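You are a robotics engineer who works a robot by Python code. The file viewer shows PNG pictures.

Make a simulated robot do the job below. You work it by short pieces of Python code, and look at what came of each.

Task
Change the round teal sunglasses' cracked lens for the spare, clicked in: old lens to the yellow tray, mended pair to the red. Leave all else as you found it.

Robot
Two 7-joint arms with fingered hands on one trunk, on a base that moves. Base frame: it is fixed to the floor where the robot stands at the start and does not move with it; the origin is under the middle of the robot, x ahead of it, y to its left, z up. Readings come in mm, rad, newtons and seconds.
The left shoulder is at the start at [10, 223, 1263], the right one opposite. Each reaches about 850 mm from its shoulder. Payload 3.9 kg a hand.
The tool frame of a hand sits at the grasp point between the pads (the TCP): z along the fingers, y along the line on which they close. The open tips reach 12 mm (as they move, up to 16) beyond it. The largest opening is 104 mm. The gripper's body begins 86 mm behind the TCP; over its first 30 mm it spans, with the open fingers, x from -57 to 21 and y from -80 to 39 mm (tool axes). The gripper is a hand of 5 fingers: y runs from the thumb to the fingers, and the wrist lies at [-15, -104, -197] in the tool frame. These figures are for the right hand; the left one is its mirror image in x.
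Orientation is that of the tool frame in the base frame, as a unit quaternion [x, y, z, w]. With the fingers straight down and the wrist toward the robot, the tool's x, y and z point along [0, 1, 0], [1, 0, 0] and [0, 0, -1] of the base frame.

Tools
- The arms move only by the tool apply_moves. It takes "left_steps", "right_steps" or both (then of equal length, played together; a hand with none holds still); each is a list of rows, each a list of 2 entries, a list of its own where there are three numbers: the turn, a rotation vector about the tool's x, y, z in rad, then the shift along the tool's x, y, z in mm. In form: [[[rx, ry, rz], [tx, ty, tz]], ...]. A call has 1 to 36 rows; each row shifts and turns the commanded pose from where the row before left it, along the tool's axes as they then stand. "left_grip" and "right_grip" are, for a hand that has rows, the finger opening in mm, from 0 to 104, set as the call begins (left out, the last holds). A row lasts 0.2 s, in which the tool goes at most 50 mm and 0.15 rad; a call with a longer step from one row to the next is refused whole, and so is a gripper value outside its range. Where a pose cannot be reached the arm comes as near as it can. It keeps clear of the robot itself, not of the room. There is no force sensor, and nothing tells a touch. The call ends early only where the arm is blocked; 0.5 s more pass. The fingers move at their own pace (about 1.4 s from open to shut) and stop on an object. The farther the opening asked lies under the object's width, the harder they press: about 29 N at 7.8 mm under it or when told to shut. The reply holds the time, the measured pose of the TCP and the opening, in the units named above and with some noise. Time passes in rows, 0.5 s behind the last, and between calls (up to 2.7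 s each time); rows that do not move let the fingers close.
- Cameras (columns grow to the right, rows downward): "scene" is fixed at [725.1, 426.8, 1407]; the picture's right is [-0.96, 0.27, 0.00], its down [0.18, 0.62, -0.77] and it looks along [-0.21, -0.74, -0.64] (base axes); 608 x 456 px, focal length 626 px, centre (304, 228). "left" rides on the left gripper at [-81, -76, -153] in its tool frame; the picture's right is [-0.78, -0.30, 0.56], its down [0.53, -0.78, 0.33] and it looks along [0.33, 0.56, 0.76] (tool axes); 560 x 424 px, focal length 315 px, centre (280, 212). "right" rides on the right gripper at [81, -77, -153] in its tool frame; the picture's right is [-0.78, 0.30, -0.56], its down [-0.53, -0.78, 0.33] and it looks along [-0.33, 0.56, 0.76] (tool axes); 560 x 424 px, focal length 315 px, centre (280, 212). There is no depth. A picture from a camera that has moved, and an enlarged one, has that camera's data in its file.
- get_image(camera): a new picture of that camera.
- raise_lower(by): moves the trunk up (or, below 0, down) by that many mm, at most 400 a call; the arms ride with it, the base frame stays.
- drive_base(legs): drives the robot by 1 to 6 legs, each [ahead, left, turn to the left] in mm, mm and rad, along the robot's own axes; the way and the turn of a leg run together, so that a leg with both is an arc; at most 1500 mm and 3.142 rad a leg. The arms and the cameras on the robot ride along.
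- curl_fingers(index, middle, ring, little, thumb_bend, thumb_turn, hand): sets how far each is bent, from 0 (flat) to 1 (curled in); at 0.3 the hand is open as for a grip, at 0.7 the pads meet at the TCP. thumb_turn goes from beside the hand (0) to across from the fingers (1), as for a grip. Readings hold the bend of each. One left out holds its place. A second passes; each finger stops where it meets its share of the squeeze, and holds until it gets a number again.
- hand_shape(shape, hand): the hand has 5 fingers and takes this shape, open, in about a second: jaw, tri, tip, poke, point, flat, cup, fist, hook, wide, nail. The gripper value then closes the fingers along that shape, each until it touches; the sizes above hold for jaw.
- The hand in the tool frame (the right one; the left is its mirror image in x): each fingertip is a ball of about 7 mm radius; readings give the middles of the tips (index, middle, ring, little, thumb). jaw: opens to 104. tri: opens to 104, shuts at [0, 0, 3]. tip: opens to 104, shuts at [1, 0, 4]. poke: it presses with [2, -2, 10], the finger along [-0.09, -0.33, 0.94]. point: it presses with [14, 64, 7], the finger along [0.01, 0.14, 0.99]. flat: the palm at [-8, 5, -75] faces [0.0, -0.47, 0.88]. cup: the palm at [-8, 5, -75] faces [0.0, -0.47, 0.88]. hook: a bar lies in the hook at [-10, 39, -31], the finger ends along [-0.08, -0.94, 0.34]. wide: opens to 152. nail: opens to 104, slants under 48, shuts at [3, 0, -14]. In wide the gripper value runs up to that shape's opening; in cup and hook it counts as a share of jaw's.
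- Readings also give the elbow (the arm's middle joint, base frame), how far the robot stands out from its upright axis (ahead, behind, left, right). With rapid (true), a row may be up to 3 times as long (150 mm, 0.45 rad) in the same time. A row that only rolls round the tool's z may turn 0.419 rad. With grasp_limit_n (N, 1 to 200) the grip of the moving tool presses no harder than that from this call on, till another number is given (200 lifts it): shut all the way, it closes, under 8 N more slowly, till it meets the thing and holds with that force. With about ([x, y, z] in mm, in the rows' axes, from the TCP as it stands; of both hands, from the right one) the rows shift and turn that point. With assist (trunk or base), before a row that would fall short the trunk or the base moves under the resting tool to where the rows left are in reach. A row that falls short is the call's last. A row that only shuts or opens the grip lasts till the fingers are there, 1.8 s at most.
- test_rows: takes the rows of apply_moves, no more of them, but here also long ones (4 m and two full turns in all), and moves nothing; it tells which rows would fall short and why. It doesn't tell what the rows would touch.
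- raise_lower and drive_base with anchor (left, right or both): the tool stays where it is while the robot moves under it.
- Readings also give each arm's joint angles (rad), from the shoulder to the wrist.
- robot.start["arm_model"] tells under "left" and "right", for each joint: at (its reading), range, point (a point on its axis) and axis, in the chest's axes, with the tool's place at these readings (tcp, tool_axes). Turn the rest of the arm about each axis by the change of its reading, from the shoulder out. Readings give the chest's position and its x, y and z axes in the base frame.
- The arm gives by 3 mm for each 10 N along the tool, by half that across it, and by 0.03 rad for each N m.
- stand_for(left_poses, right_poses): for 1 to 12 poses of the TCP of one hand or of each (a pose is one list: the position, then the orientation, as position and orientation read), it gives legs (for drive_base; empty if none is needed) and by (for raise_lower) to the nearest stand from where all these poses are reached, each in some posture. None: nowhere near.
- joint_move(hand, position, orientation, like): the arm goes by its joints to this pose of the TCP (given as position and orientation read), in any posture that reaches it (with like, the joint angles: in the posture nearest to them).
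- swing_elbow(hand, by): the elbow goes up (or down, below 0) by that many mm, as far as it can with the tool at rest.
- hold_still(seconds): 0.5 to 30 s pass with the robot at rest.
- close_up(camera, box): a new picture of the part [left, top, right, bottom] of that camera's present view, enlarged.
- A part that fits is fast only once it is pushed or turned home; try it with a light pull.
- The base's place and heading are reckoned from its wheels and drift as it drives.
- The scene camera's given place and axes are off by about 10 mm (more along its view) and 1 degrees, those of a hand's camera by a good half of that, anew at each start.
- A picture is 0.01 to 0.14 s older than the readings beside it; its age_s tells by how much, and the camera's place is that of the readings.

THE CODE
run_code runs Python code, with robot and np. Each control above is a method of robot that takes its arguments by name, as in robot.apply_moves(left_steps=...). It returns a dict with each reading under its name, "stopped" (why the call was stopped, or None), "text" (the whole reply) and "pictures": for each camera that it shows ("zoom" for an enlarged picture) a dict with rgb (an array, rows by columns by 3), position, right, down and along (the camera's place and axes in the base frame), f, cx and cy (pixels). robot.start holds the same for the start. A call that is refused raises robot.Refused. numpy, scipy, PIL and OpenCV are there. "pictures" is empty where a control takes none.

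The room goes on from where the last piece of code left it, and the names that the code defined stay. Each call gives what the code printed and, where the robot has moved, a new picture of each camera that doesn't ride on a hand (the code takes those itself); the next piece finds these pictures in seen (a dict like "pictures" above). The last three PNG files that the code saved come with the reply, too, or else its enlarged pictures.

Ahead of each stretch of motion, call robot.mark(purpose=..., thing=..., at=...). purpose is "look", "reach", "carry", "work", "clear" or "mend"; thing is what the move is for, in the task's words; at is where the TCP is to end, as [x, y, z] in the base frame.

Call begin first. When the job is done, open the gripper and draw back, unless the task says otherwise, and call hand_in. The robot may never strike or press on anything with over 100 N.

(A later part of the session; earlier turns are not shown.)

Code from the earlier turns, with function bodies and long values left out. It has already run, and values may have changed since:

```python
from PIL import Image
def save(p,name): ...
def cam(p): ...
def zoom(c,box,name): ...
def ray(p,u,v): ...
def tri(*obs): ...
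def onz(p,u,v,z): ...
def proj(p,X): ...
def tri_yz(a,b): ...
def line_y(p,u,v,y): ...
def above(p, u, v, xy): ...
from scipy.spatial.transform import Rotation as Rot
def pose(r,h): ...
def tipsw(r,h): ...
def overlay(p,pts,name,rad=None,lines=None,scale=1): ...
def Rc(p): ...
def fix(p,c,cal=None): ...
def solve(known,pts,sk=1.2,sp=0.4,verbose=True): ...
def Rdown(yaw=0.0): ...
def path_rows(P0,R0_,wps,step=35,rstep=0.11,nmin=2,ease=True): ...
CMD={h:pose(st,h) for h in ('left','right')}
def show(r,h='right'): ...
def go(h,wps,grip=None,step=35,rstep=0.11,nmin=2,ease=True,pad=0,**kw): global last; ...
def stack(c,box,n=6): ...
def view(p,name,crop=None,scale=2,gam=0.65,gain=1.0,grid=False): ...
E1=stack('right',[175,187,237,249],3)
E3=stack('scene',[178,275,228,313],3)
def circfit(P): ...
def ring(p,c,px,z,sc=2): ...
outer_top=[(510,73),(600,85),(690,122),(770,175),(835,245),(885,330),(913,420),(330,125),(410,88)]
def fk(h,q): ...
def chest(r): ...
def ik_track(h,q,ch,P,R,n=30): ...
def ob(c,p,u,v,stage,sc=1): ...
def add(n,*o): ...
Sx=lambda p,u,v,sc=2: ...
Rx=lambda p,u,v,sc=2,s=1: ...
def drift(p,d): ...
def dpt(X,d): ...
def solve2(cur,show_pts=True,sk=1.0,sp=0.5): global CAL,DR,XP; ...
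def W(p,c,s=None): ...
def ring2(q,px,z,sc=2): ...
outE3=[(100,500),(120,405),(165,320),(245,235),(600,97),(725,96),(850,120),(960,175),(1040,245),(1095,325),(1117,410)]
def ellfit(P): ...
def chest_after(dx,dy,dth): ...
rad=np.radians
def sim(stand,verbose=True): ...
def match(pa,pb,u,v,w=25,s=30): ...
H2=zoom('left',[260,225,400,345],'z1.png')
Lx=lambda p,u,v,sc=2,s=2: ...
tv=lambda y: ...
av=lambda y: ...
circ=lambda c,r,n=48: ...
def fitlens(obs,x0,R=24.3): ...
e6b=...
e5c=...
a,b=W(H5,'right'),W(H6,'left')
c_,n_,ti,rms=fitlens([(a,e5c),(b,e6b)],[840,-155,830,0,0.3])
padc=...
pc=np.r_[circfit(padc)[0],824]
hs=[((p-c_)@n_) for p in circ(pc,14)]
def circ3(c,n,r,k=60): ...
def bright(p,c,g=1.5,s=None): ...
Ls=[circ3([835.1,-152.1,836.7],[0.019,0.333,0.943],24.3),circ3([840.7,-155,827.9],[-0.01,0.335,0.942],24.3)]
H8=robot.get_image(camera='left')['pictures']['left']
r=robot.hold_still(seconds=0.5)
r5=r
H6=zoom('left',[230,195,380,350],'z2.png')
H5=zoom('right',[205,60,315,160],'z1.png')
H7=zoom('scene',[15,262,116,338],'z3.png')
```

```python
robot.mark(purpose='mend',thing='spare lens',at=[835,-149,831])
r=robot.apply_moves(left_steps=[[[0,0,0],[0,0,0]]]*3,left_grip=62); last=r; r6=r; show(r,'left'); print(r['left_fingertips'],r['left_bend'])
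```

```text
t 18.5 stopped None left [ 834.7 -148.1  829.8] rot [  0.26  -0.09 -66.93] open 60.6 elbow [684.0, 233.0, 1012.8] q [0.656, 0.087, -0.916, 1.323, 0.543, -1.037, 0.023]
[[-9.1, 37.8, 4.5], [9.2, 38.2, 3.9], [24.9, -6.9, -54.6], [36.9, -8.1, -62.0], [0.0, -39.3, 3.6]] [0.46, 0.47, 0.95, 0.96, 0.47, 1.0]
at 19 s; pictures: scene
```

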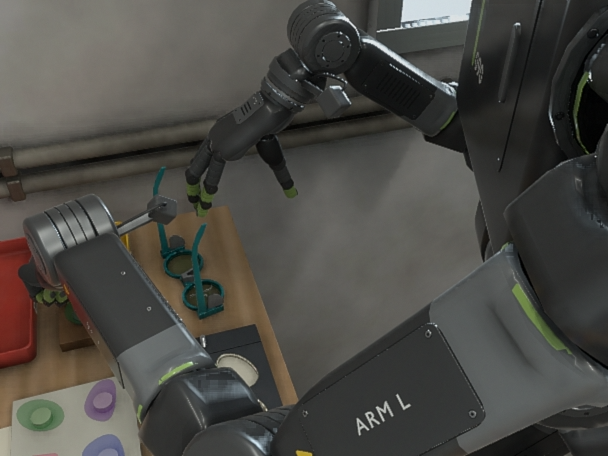

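```python
H6=zoom('left',[230,195,380,350],'z2.png')
H5=zoom('right',[205,60,315,160],'z1.png')
H7=zoom('scene',[15,262,116,338],'z3.png')
Ls=[circ([834.7,-148.3,827.7],24.2)]
overlay(bright(H5,'right'),tipsw(r6,'left')[[0,1,4]],'z1.png',7,lines=Ls,scale=2)
overlay(bright(H6,'left'),tipsw(r6,'left')[[0,1,4]],'z2.png',7,lines=Ls,scale=2)
overlay(bright(H7,'scene',1.8),tipsw(r6,'left')[[0,1,4]],'z3.png',7,lines=Ls,scale=2)
```

```text
at 19 s; pictures: z1.png, z2.png, z3.png
```

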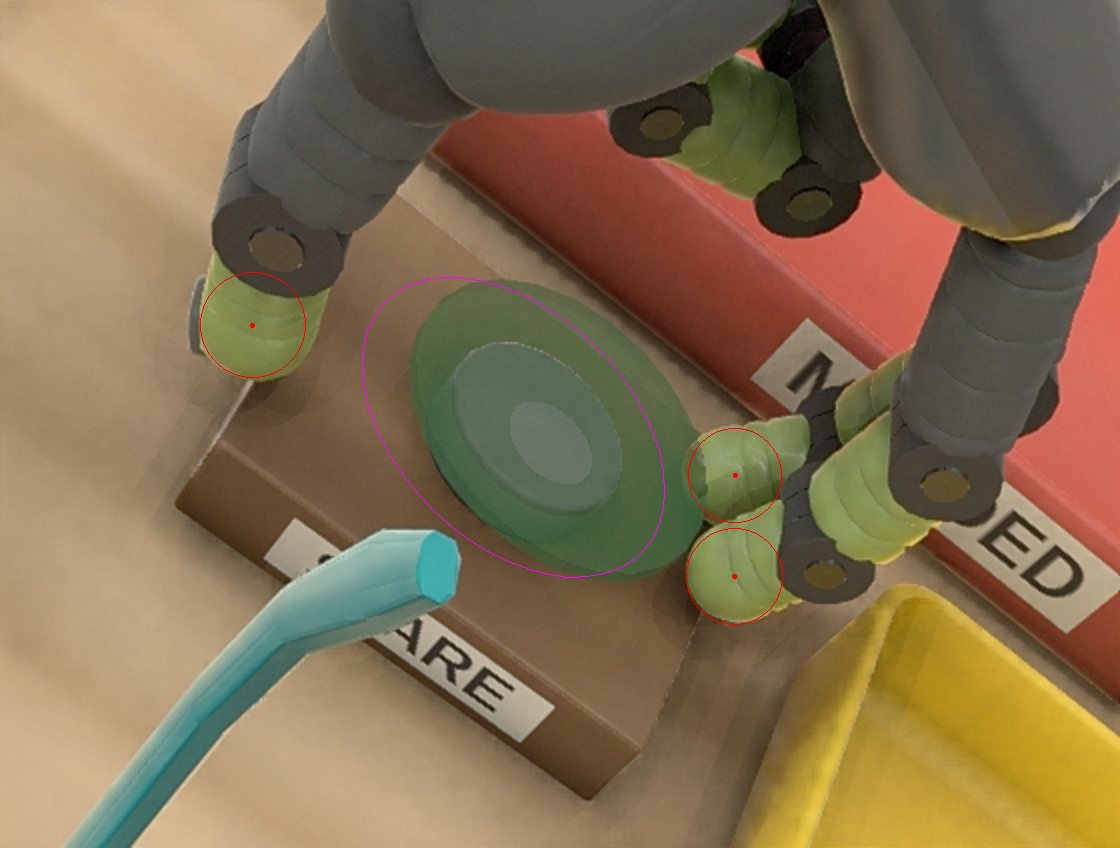

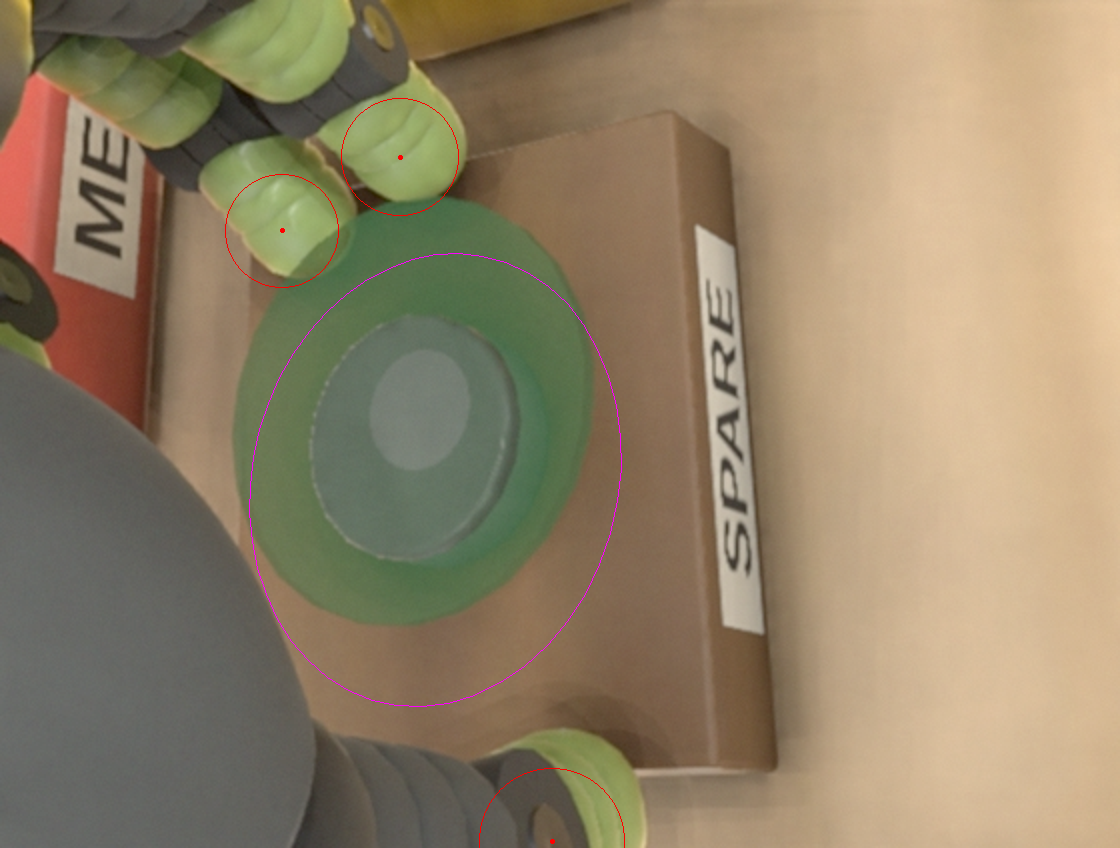

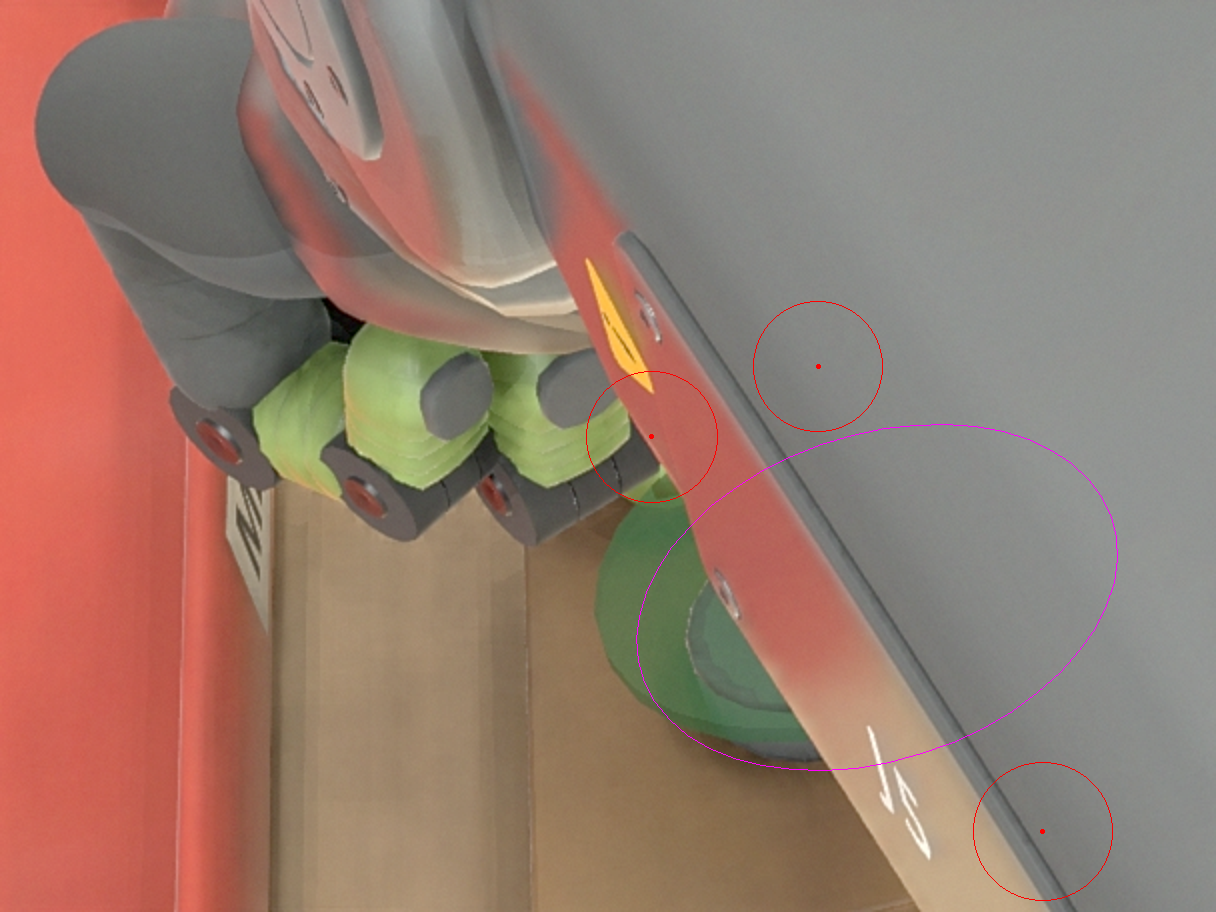

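```python
e5=[(412,365),(422,320),(455,289),(500,279),(560,288),(620,322),(665,370),(692,420),(695,540),(665,570),(620,580),(570,573),(505,545),(455,495),(424,435)]
e6=[(233,430),(241,365),(268,295),(390,199),(455,198),(520,222),(565,275),(592,345),(592,420),(575,490),(535,555),(480,602),(415,625),(345,618),(290,580),(248,510)]
e7=[(595,600),(605,555),(630,515),(607,655),(645,700),(700,728),(770,742)]
for z in (827,827.7,828.5): print(z,circfit(ring2(W(H5,'right'),e5,z))[:2],circfit(ring2(W(H6,'left'),e6,z))[:2],circfit(ring2(W(H7,'scene'),e7,z))[:2])
print('contact',onz(W(H5,'right'),551/2,442/2,824),onz(W(H6,'left'),420/2,410/2,824))
print('pad',circfit(ring2(W(H6,'left'),[(311,450),(325,385),(365,335),(420,315),(475,330),(510,375),(520,430),(503,490),(465,538),(415,561),(360,550),(323,508)],824))[:2])
print(CMD['left'][0], last['left_position'])
```

```text
827 (array([ 841.2 , -154.14]), np.float64(25.07)) (array([ 838.37, -156.39]), np.float64(24.35)) (array([ 837.62, -155.21]), np.float64(25.59))
827.7 (array([ 840.38, -154.04]), np.float64(25.01)) (array([ 837.88, -156.2 ]), np.float64(24.24)) (array([ 837.47, -154.5 ]), np.float64(25.56))
828.5 (array([ 839.45, -153.92]), np.float64(24.93)) (array([ 837.31, -155.99]), np.float64(24.11)) (array([ 837.31, -153.69]), np.float64(25.53))
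contact [ 840.6 -153.9  824. ] [ 837.9 -155.9  824. ]
pad (array([ 839.1 , -153.21]), np.float64(14.06))
[ 835.00688854 -149.75597917  831.34      ] [834.7, -148.1, 829.8]
at 19 s; pictures: none, as the robot has not moved
```

```python
def Rt(yaw,rx=0,ry=0): return Rdown(rad(yaw))@Rot.from_euler('xy',[rad(rx),rad(ry)]).as_matrix()
# rx<0 lifts the finger side
R_=Rt(-67,-1.0); print((R_@np.array([0,30,0])).round(2))
meas=np.array([834.7,-148.2,829.9]); want=np.array([839.65,-155.3,832.0])
robot.mark(purpose='mend',thing='spare lens',at=want.round(0).tolist())
r=go('left',[(CMD['left'][0]+want-meas,R_)],step=4,nmin=3)
r=robot.apply_moves(left_steps=[[[0,0,0],[0,0,0]]],left_grip=50,grasp_limit_n=2.5); last=r; r7=r; show(r,'left'); print(tipsw(r,'left')[[0,1,4]].round(1))
def look3(r,Ls=None,h='left',boxR=[205,60,315,160],boxL=[230,195,380,350]):
    global H5,H6
    H5=zoom('right',boxR,'z1.png'); H6=zoom('left',boxL,'z2.png')
    overlay(bright(H5,'right'),tipsw(r,h)[[0,1,4]],'z1.png',7,lines=Ls,scale=2)
    overlay(bright(H6,'left'),tipsw(r,h)[[0,1,4]],'z2.png',7,lines=Ls,scale=2)
look3(r,[circ([839.3,-154.5,827.7],24.2)])
```

```text
[ 11.72 -27.61   0.52]
t 19.6 stopped None left [ 840.  -157.3  832.6] rot [ -0.51  -0.69 -66.82] open 60.6 elbow [685.5, 226.1, 1013.3] q [0.67, 0.07, -0.911, 1.286, 0.55, -1.012, 0.01]
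 err [ 0.  -0.4 -0.8] 3 rows
t 20.8 stopped None left [ 840.  -157.   832.4] rot [ -0.6   -0.77 -66.82] open 49.5 elbow [685.5, 226.1, 1013.3] q [0.668, 0.07, -0.911, 1.288, 0.548, -1.012, 0.01]
[[ 843.8 -189.8  828.4]
 [ 860.8 -182.4  829.2]
 [ 826.7 -126.5  828.4]]
at 21 s; pictures: scene, z1.png, z2.png
```

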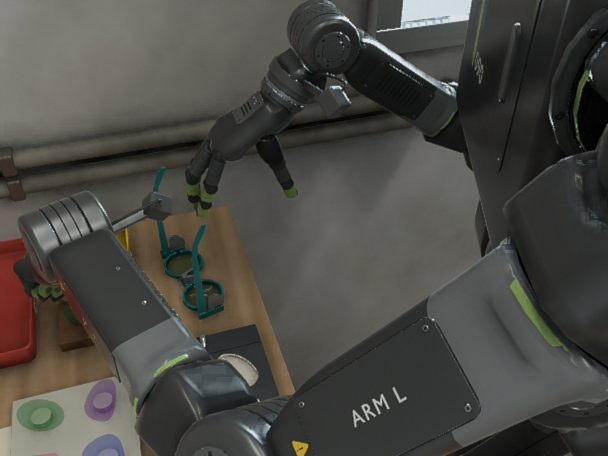

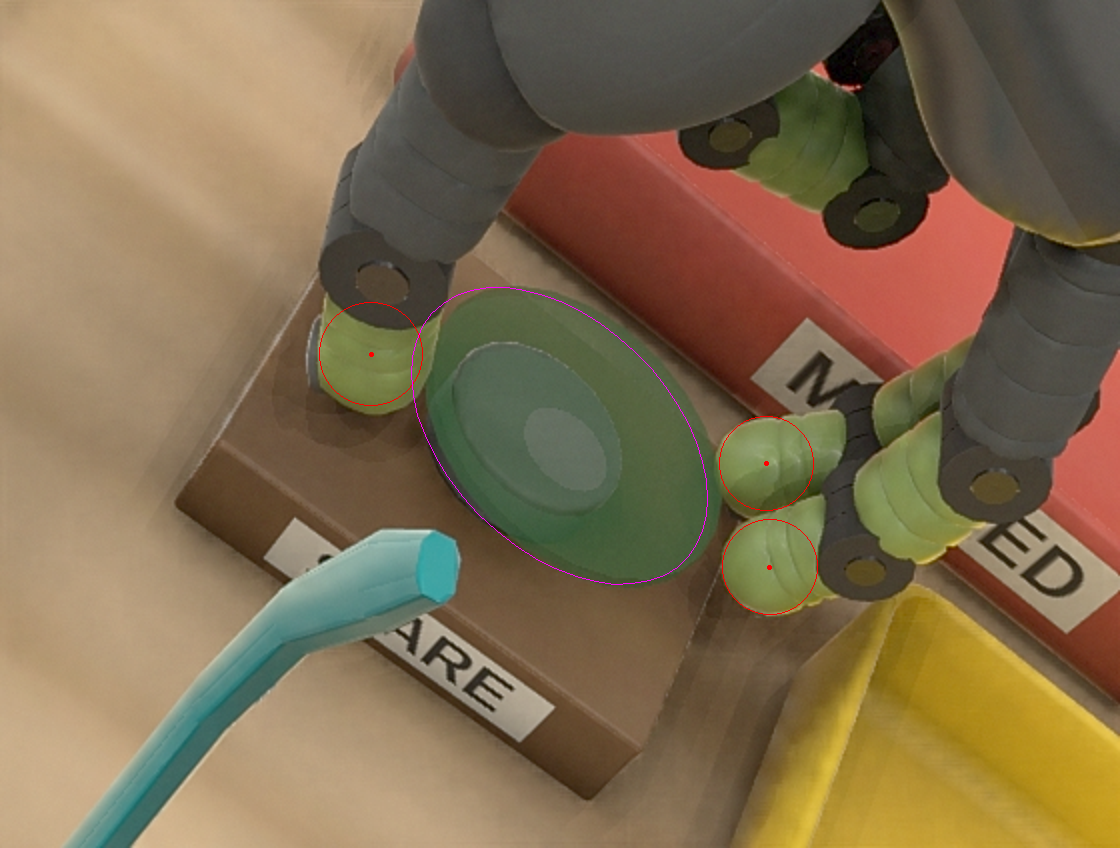

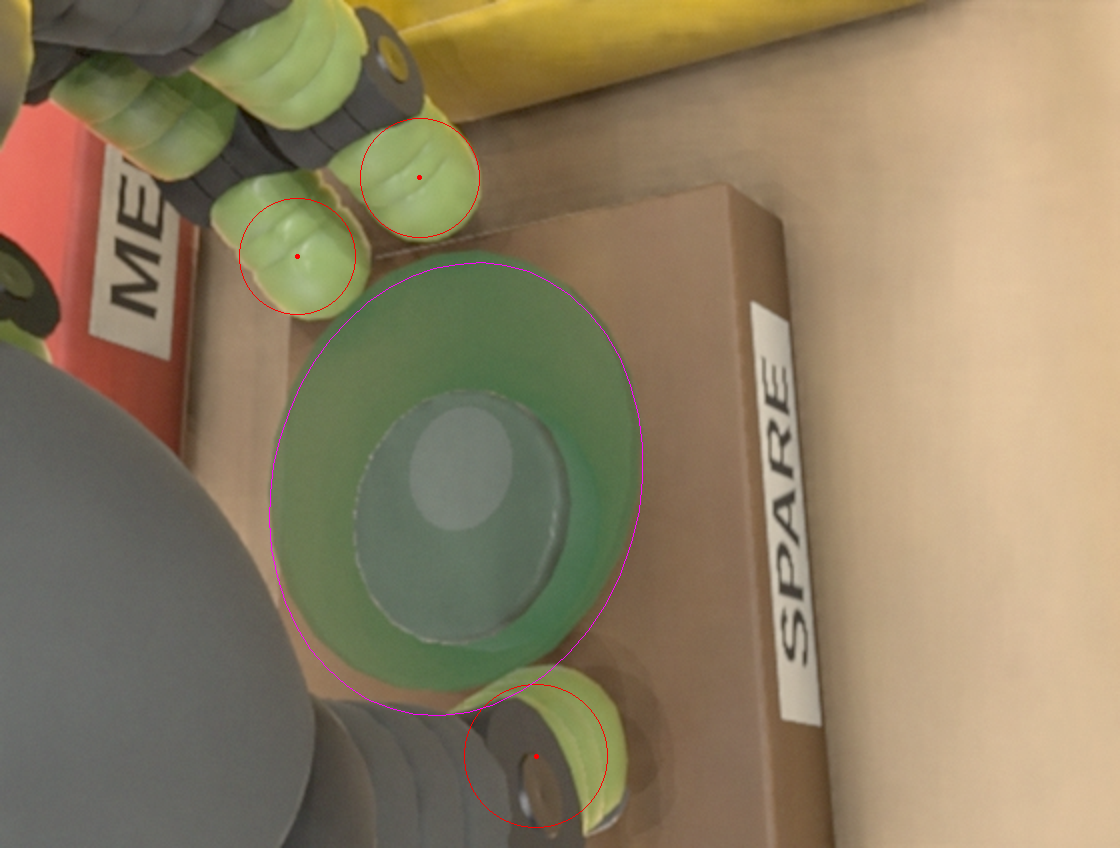

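```python
r=robot.apply_moves(left_steps=[[[0,0,0],[0,0,0]]]*4,left_grip=42,grasp_limit_n=2.5); last=r; r8=r; show(r,'left'); print(r['left_fingertips'],r['left_bend']); print(tipsw(r,'left')[[0,1,4]].round(1))
look3(r,[circ([839.8,-156.5,827.7],24.2)])
```

```text
t 22.4 stopped None left [ 840.  -157.1  832.4] rot [ -0.6   -0.77 -66.82] open 43.8 elbow [685.5, 226.1, 1013.3] q [0.668, 0.07, -0.911, 1.288, 0.548, -1.012, 0.01]
[[-8.8, 29.1, 4.0], [9.0, 28.6, 4.2], [25.6, -6.2, -59.4], [35.6, -7.7, -65.0], [-0.3, -30.0, 2.1]] [0.53, 0.53, 0.98, 0.99, 0.52, 1.0]
[[ 843.4 -187.4  828.9]
 [ 859.6 -179.9  828.6]
 [ 827.9 -129.7  829.8]]
at 22 s; pictures: scene, z1.png, z2.png
```

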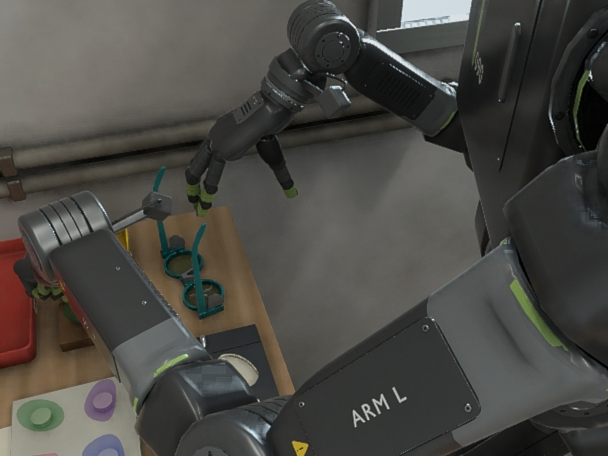

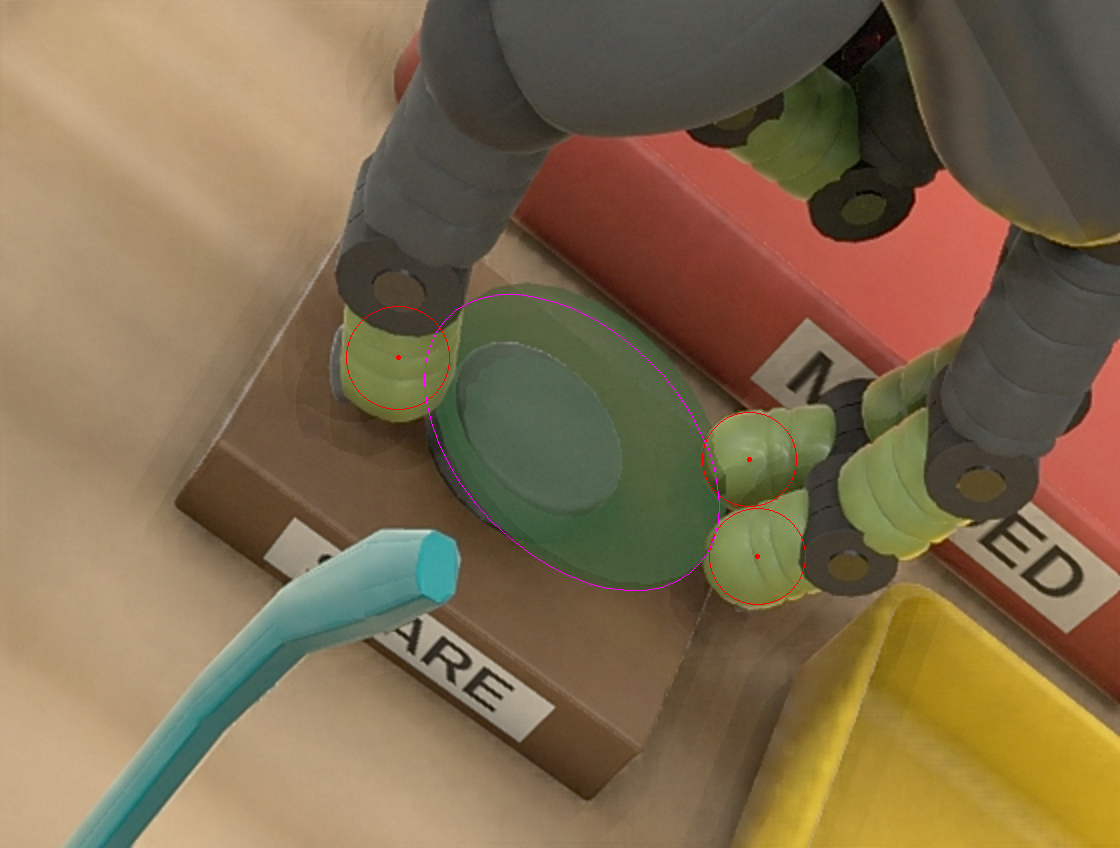

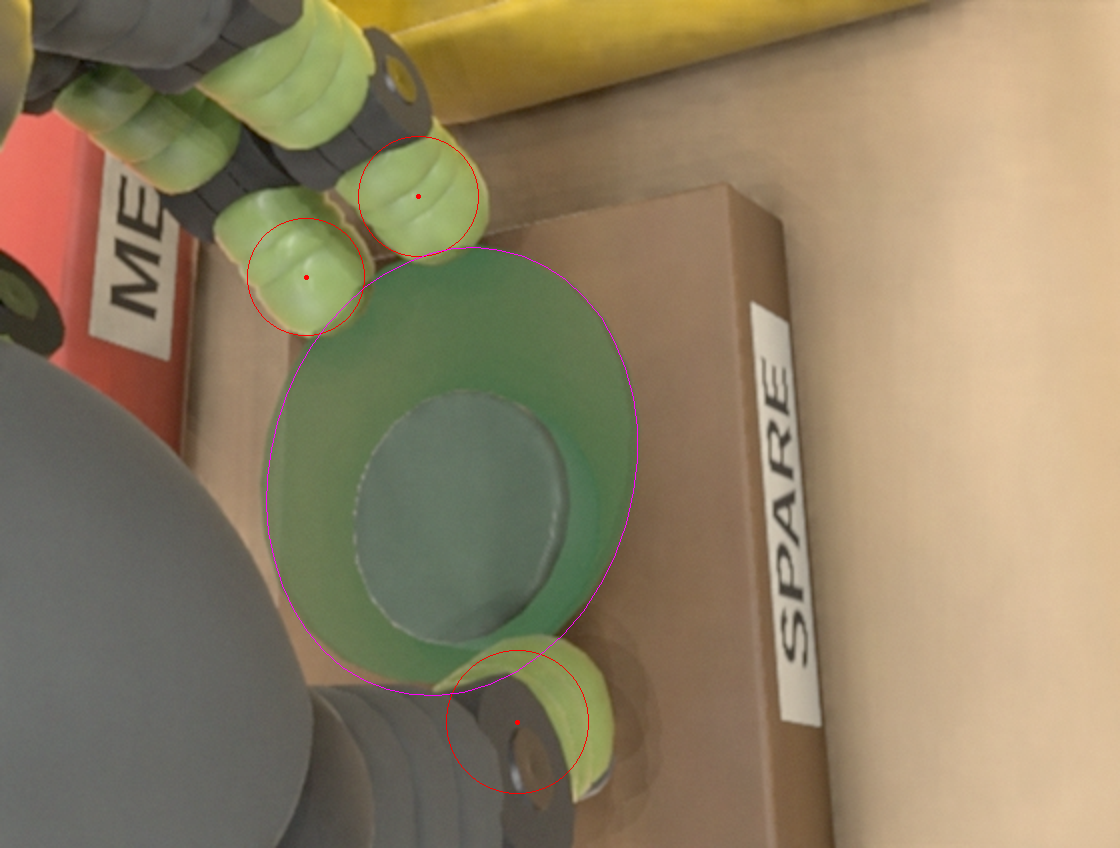

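```python
H5a,H6a=H5,H6
r=robot.hold_still(seconds=4); last=r; r9=r; show(r,'left'); print(r['left_fingertips'],r['left_bend'])
look3(r,[circ([839.8,-156.5,827.7],24.2)])
def diffim(p,q,name):
    g=lambda p:(lambda a:a/a.mean()*110)(p['rgb'].astype(float).mean(2))
    a,b=g(p),g(q); Image.fromarray(np.clip(128+4*(a-b),0,255).astype(np.uint8)).resize((1120,848)).save(name)
diffim(H6a,H6,'z3.png')
```

```text
t 26.4 stopped None left [ 840.  -157.1  832.4] rot [ -0.6   -0.77 -66.82] open 43.8 elbow [685.5, 226.1, 1013.3] q [0.668, 0.07, -0.911, 1.288, 0.548, -1.012, 0.01]
[[-7.3, 29.2, 3.6], [9.0, 28.6, 4.2], [25.6, -6.2, -59.4], [35.6, -7.7, -65.0], [-0.3, -30.0, 2.1]] [0.53, 0.53, 0.98, 0.99, 0.52, 1.0]
at 26 s; pictures: scene, z1.png, z2.png, z3.png
```

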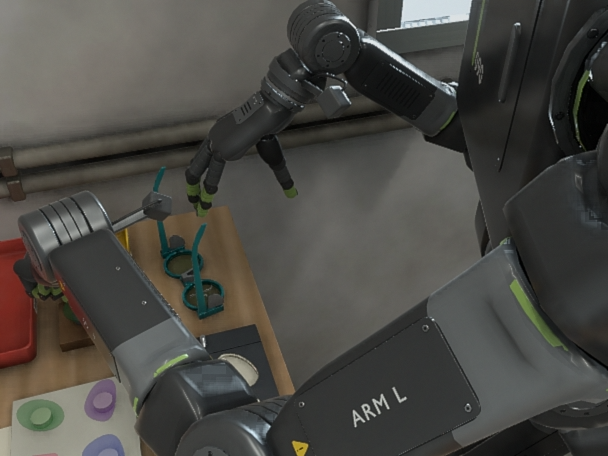

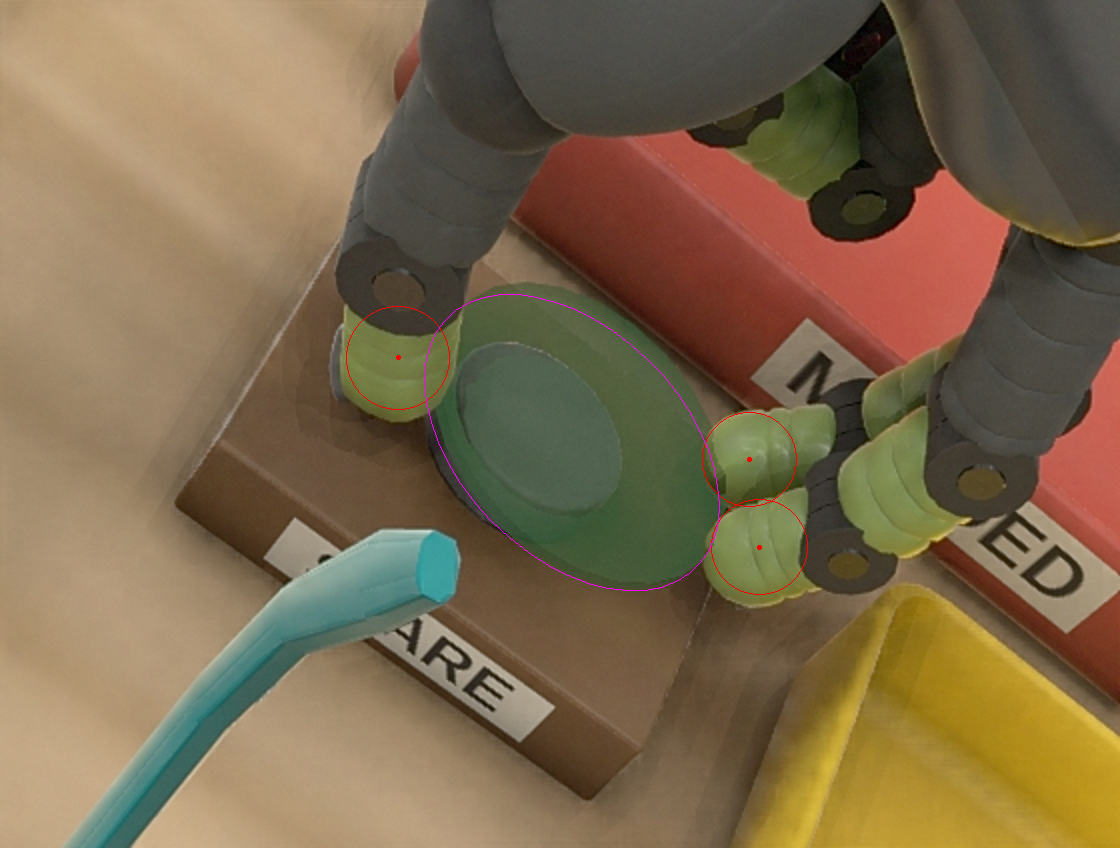

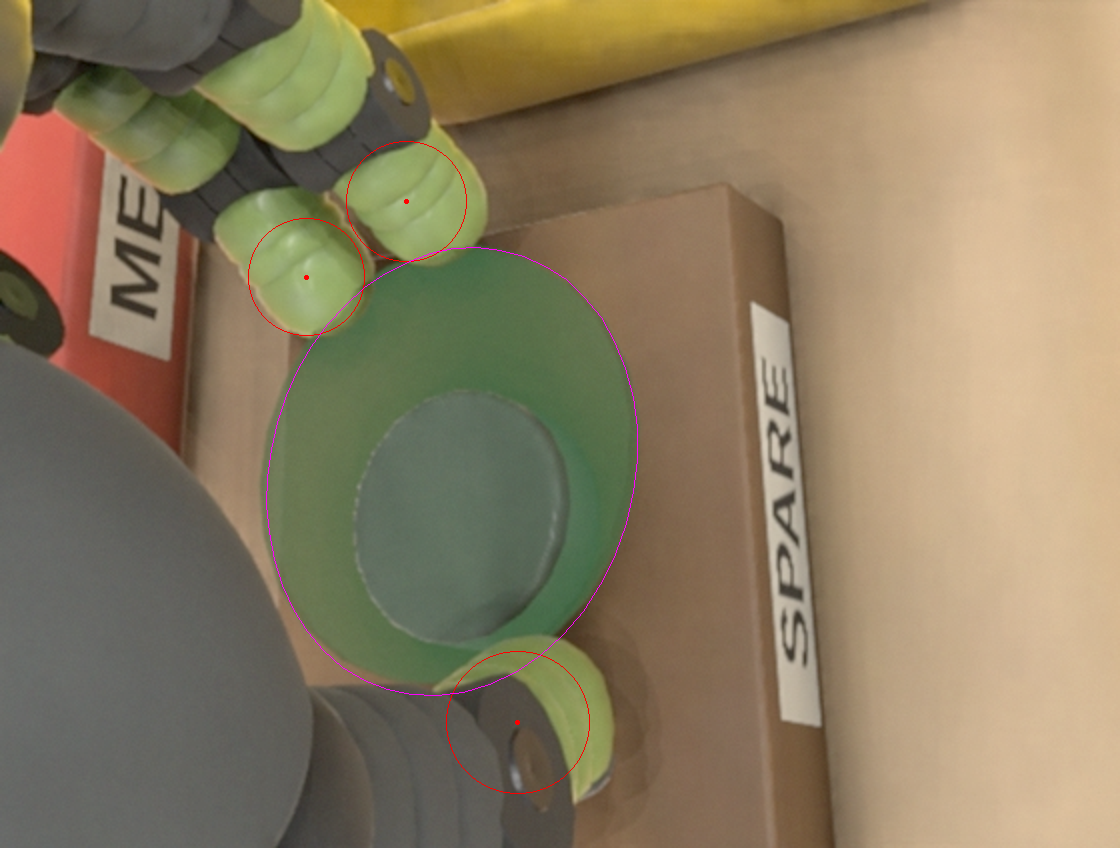

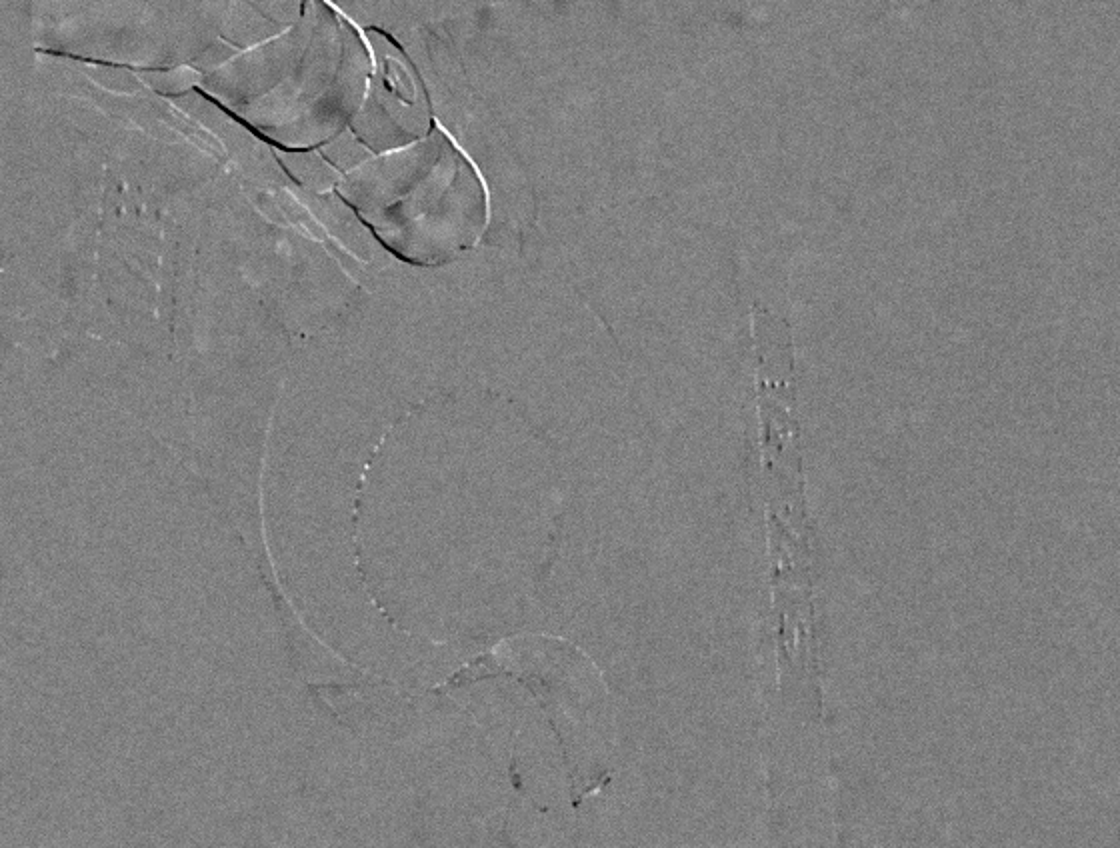

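```python
robot.mark(purpose='carry',thing='spare lens',at=[765,110,872])
P=CMD['left'][0]
r=go('left',[(P+[0,3,22],Rt(-67,-1)),([815,-70,878],Rt(-73,-1)),([765,110,872],Rt(-90,-1))],step=26); r10=r
print(r['left_fingertips'])
L6=robot.get_image(camera='left')['pictures']['left']; view(L6,'z1.png',gam=0.8)
H6b=zoom('left',[230,195,380,350],'z2.png'); view(H6b,'z2.png')
```

```text
t 30.7 stopped None left [764.2 109.2 869.9] rot [ -0.99  -0.45 -89.65] open 43.8 elbow [649.6, 487.6, 1061.7] q [0.346, 0.88, -0.745, 2.039, 1.157, -1.023, -0.471]
 err [-0.8 -0.8 -2.1] 15 rows
[[-7.3, 29.2, 3.6], [9.0, 28.6, 4.2], [25.6, -6.2, -59.4], [35.6, -7.7, -65.0], [-0.3, -30.0, 2.1]]
at 31 s; pictures: scene, z1.png, z2.png
```

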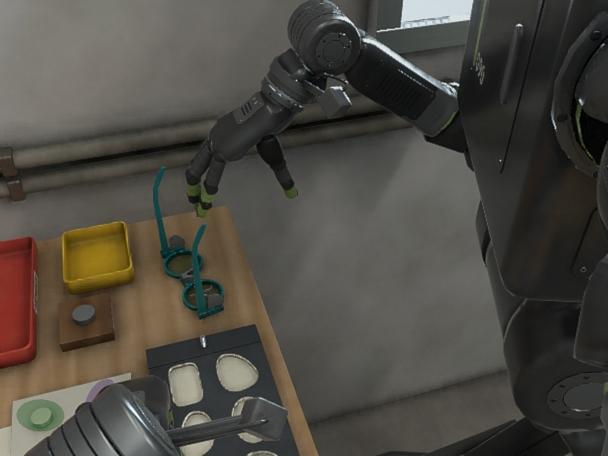

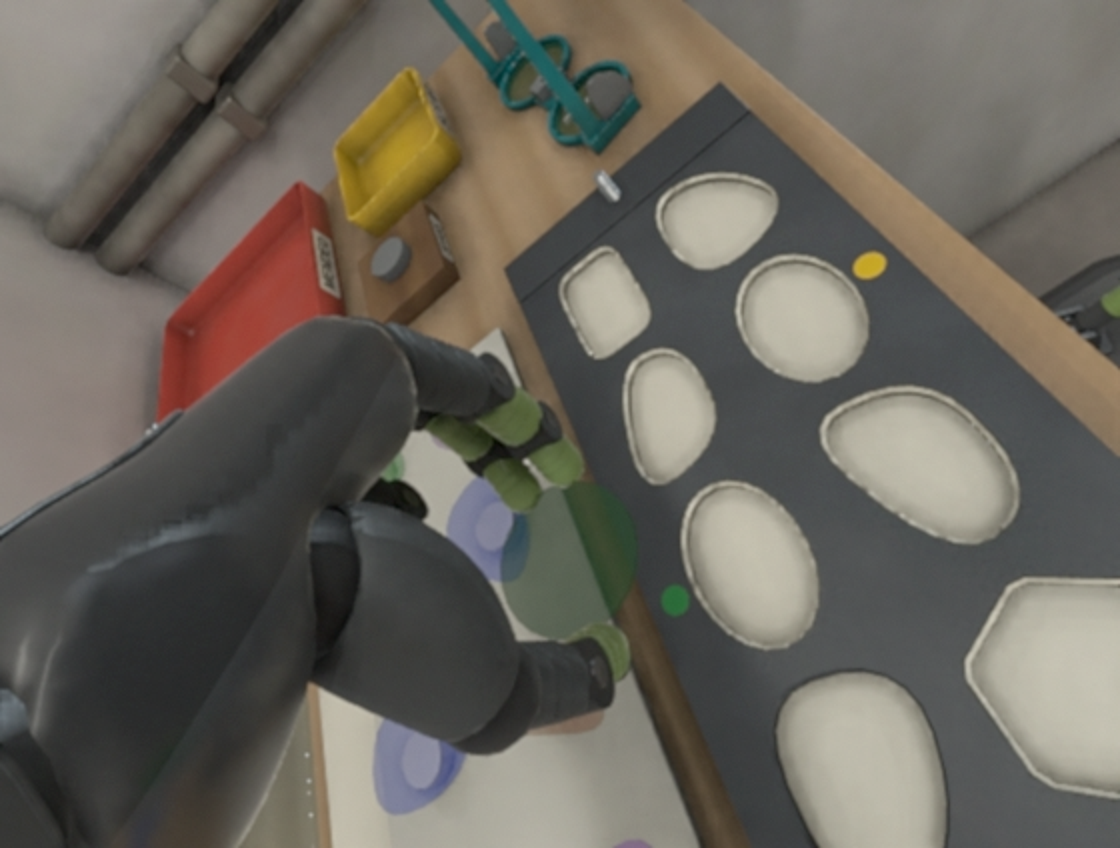

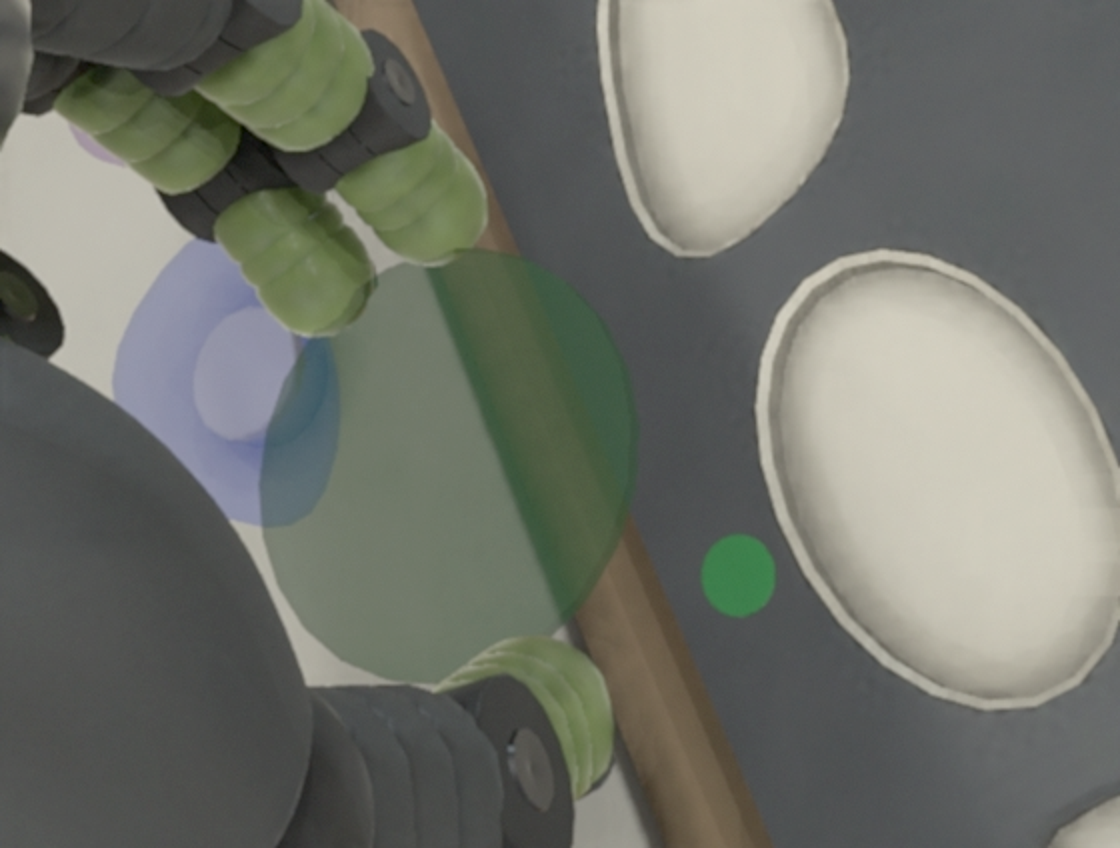

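```python
for z in (805,806,807): print(z,circfit(ring2(W(E1,'right',1),outer_top,z))[:2],circfit(ring2(W(E3,'scene'),outE3,z))[:2])
ctr=np.array([690.7,-163.0,0]); FY=15.0
robot.mark(purpose='reach',thing='round teal sunglasses',at=[690,-164,812])
r=robot.hand_shape(shape='tri',hand='right'); last=r; print(r['right_fingertips'],r['right_position'],r['left_opening'])
CMD['right']=pose(r,'right')
hov=ctr-1.5*av(FY)+0.5*tv(FY)+[0,0,838]
r=go('right',[([652,-177,890],Rt(11)),(hov,Rt(FY,-1))],grip=70,step=25); r11=r
print(r['right_fingertips'],r['left_opening'])
R3=robot.get_image(camera='right')['pictures']['right']; view(R3,'z1.png',gam=0.8)
J1=zoom('scene',[150,235,270,325],'z2.png'); view(J1,'z2.png',gain=1.5)
J2=zoom('left',[220,0,353,100],'z3.png'); view(J2,'z3.png')
```

```text
805 (array([ 691.46, -163.13]), np.float64(27.61)) (array([ 690.64, -163.71]), np.float64(27.98))
806 (array([ 690.91, -162.96]), np.float64(27.51)) (array([ 690.69, -162.72]), np.float64(27.93))
807 (array([ 690.37, -162.79]), np.float64(27.41)) (array([ 690.73, -161.73]), np.float64(27.89))
[[8.6, 58.3, 2.6], [-8.8, 58.6, 4.3], [-25.5, -7.2, -52.3], [-36.5, -8.8, -55.0], [-0.8, -59.5, 2.1]] [616.7, -197.9, 924.0] 43.8
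t 33.9 stopped None right [ 692.5 -163.2  837. ] rot [ 0.08 -0.89 15.11] open 70.6 elbow [298.2, -217.6, 946.0] q [-0.068, 0.3, -0.269, 2.082, 0.417, -1.271, -0.201]
 err [ 0.9  1.1 -1. ] 6 rows
[[9.0, 41.3, 4.2], [-8.9, 41.2, 3.8], [-25.2, -7.3, -55.3], [-36.3, -7.6, -62.2], [0.3, -42.6, 3.0]] 43.8
at 34 s; pictures: scene, z1.png, z2.png, z3.png
```

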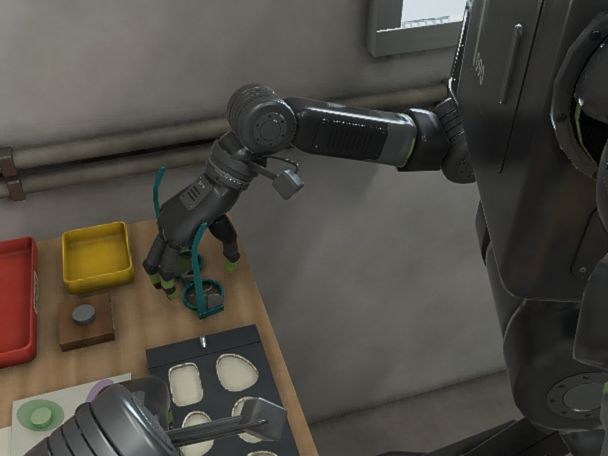

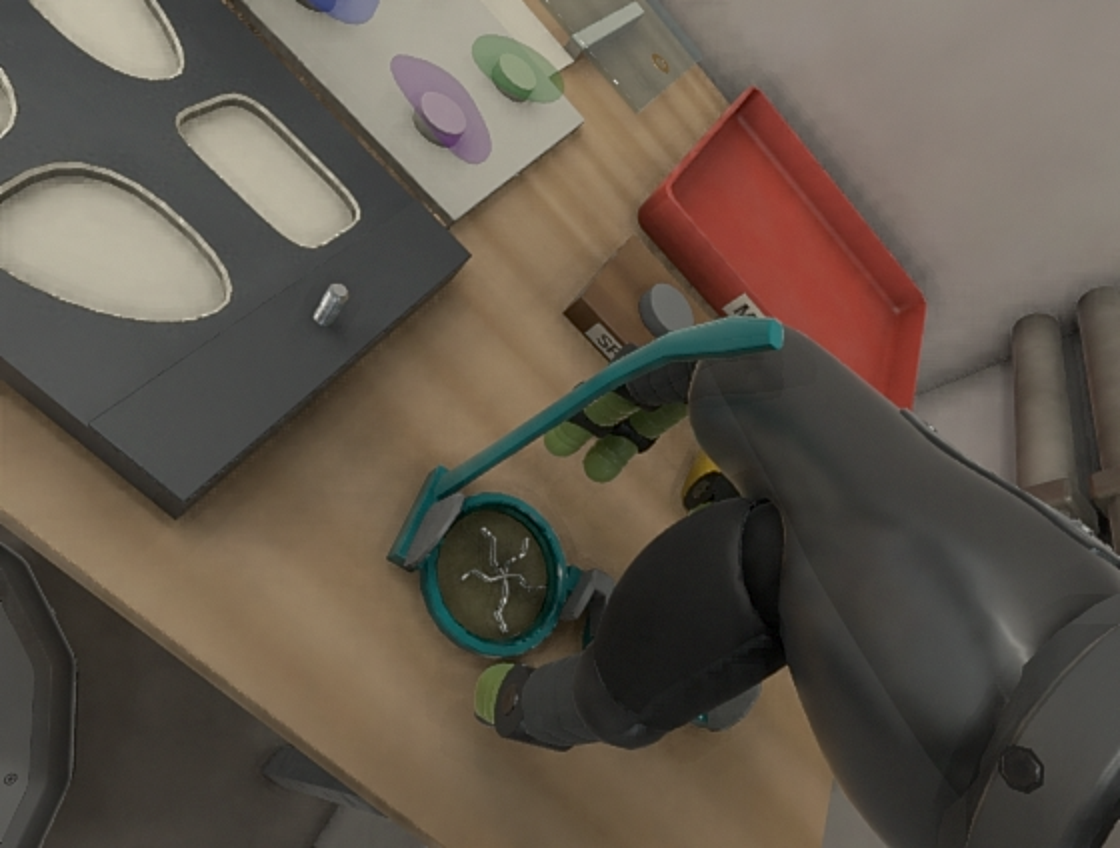

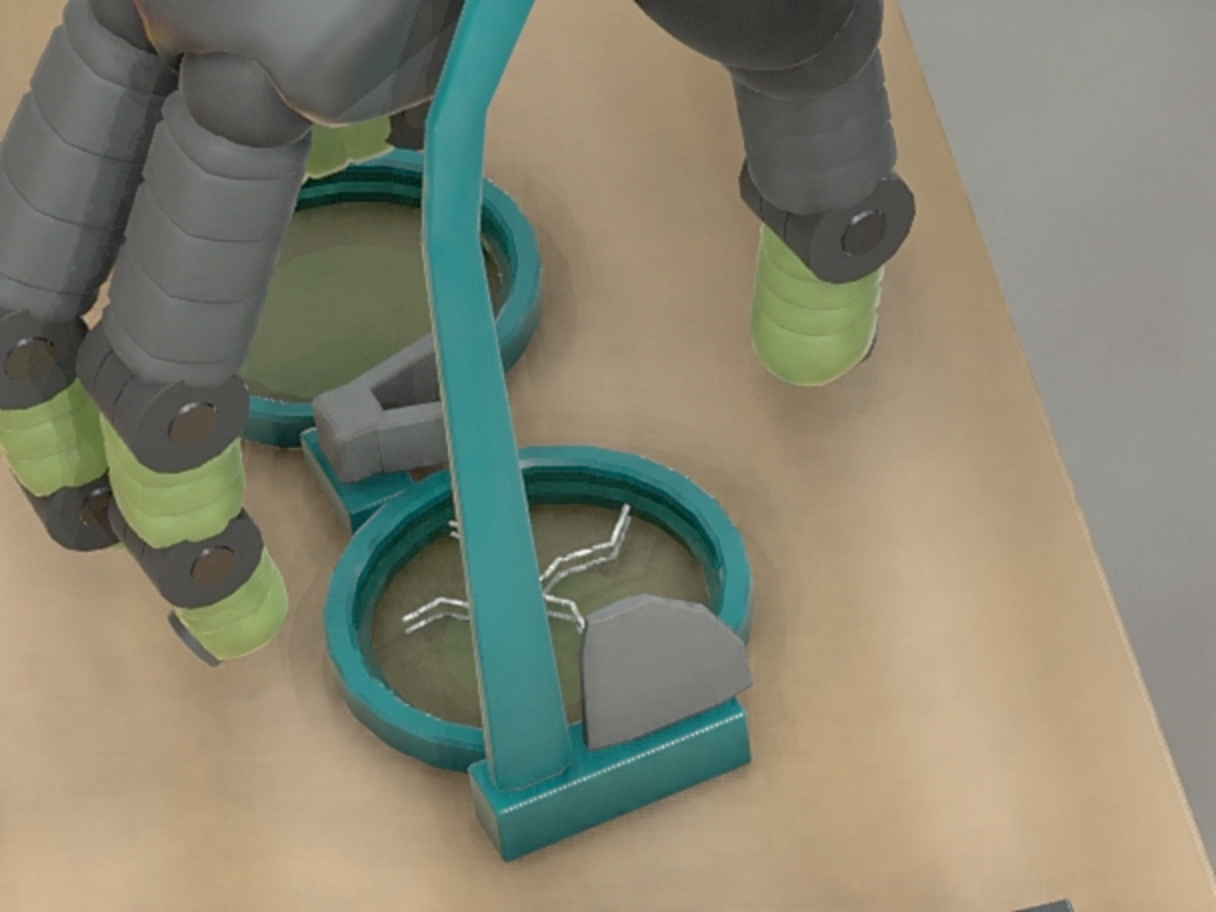

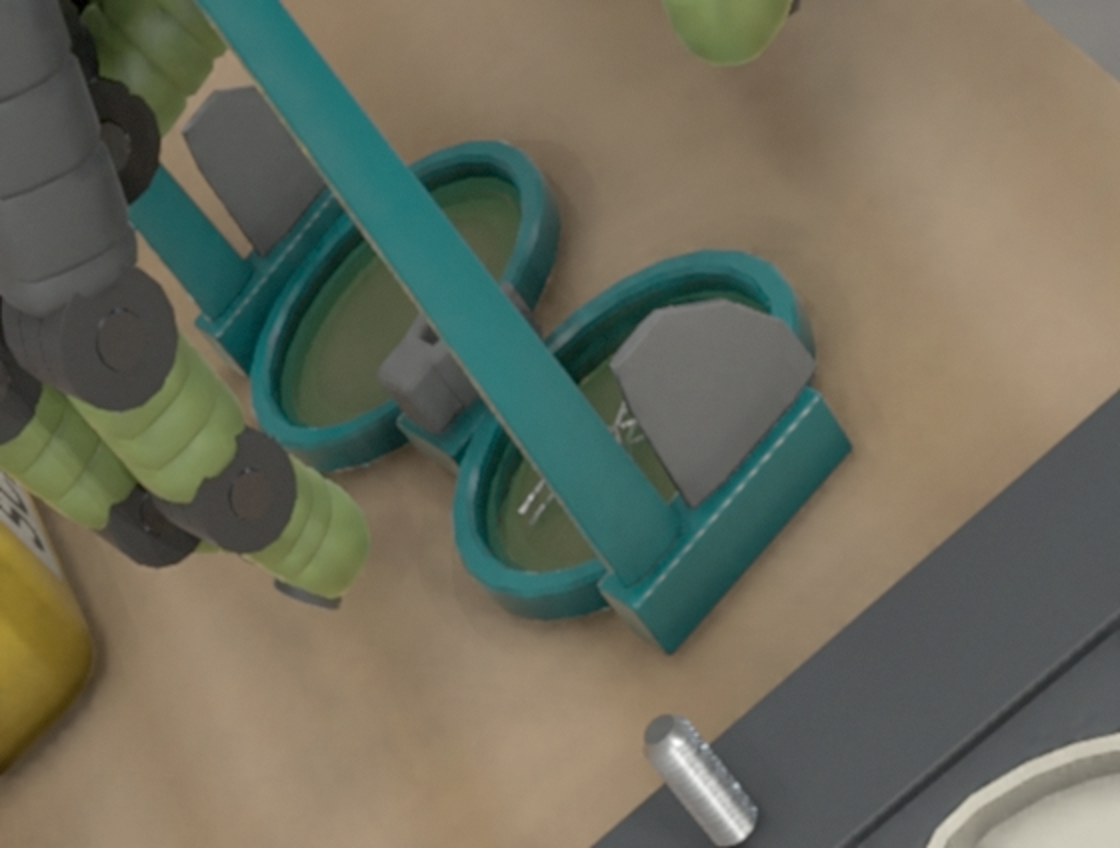

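```python
J3=zoom('right',[185,225,320,335],'z1.png'); view(J3,'z1.png')
J4=zoom('right',[255,150,395,255],'z2.png'); view(J4,'z2.png')
J5=zoom('left',[165,85,258,175],'z3.png'); view(J5,'z3.png')
```

```text
at 34 s; pictures: z1.png, z2.png, z3.png
```

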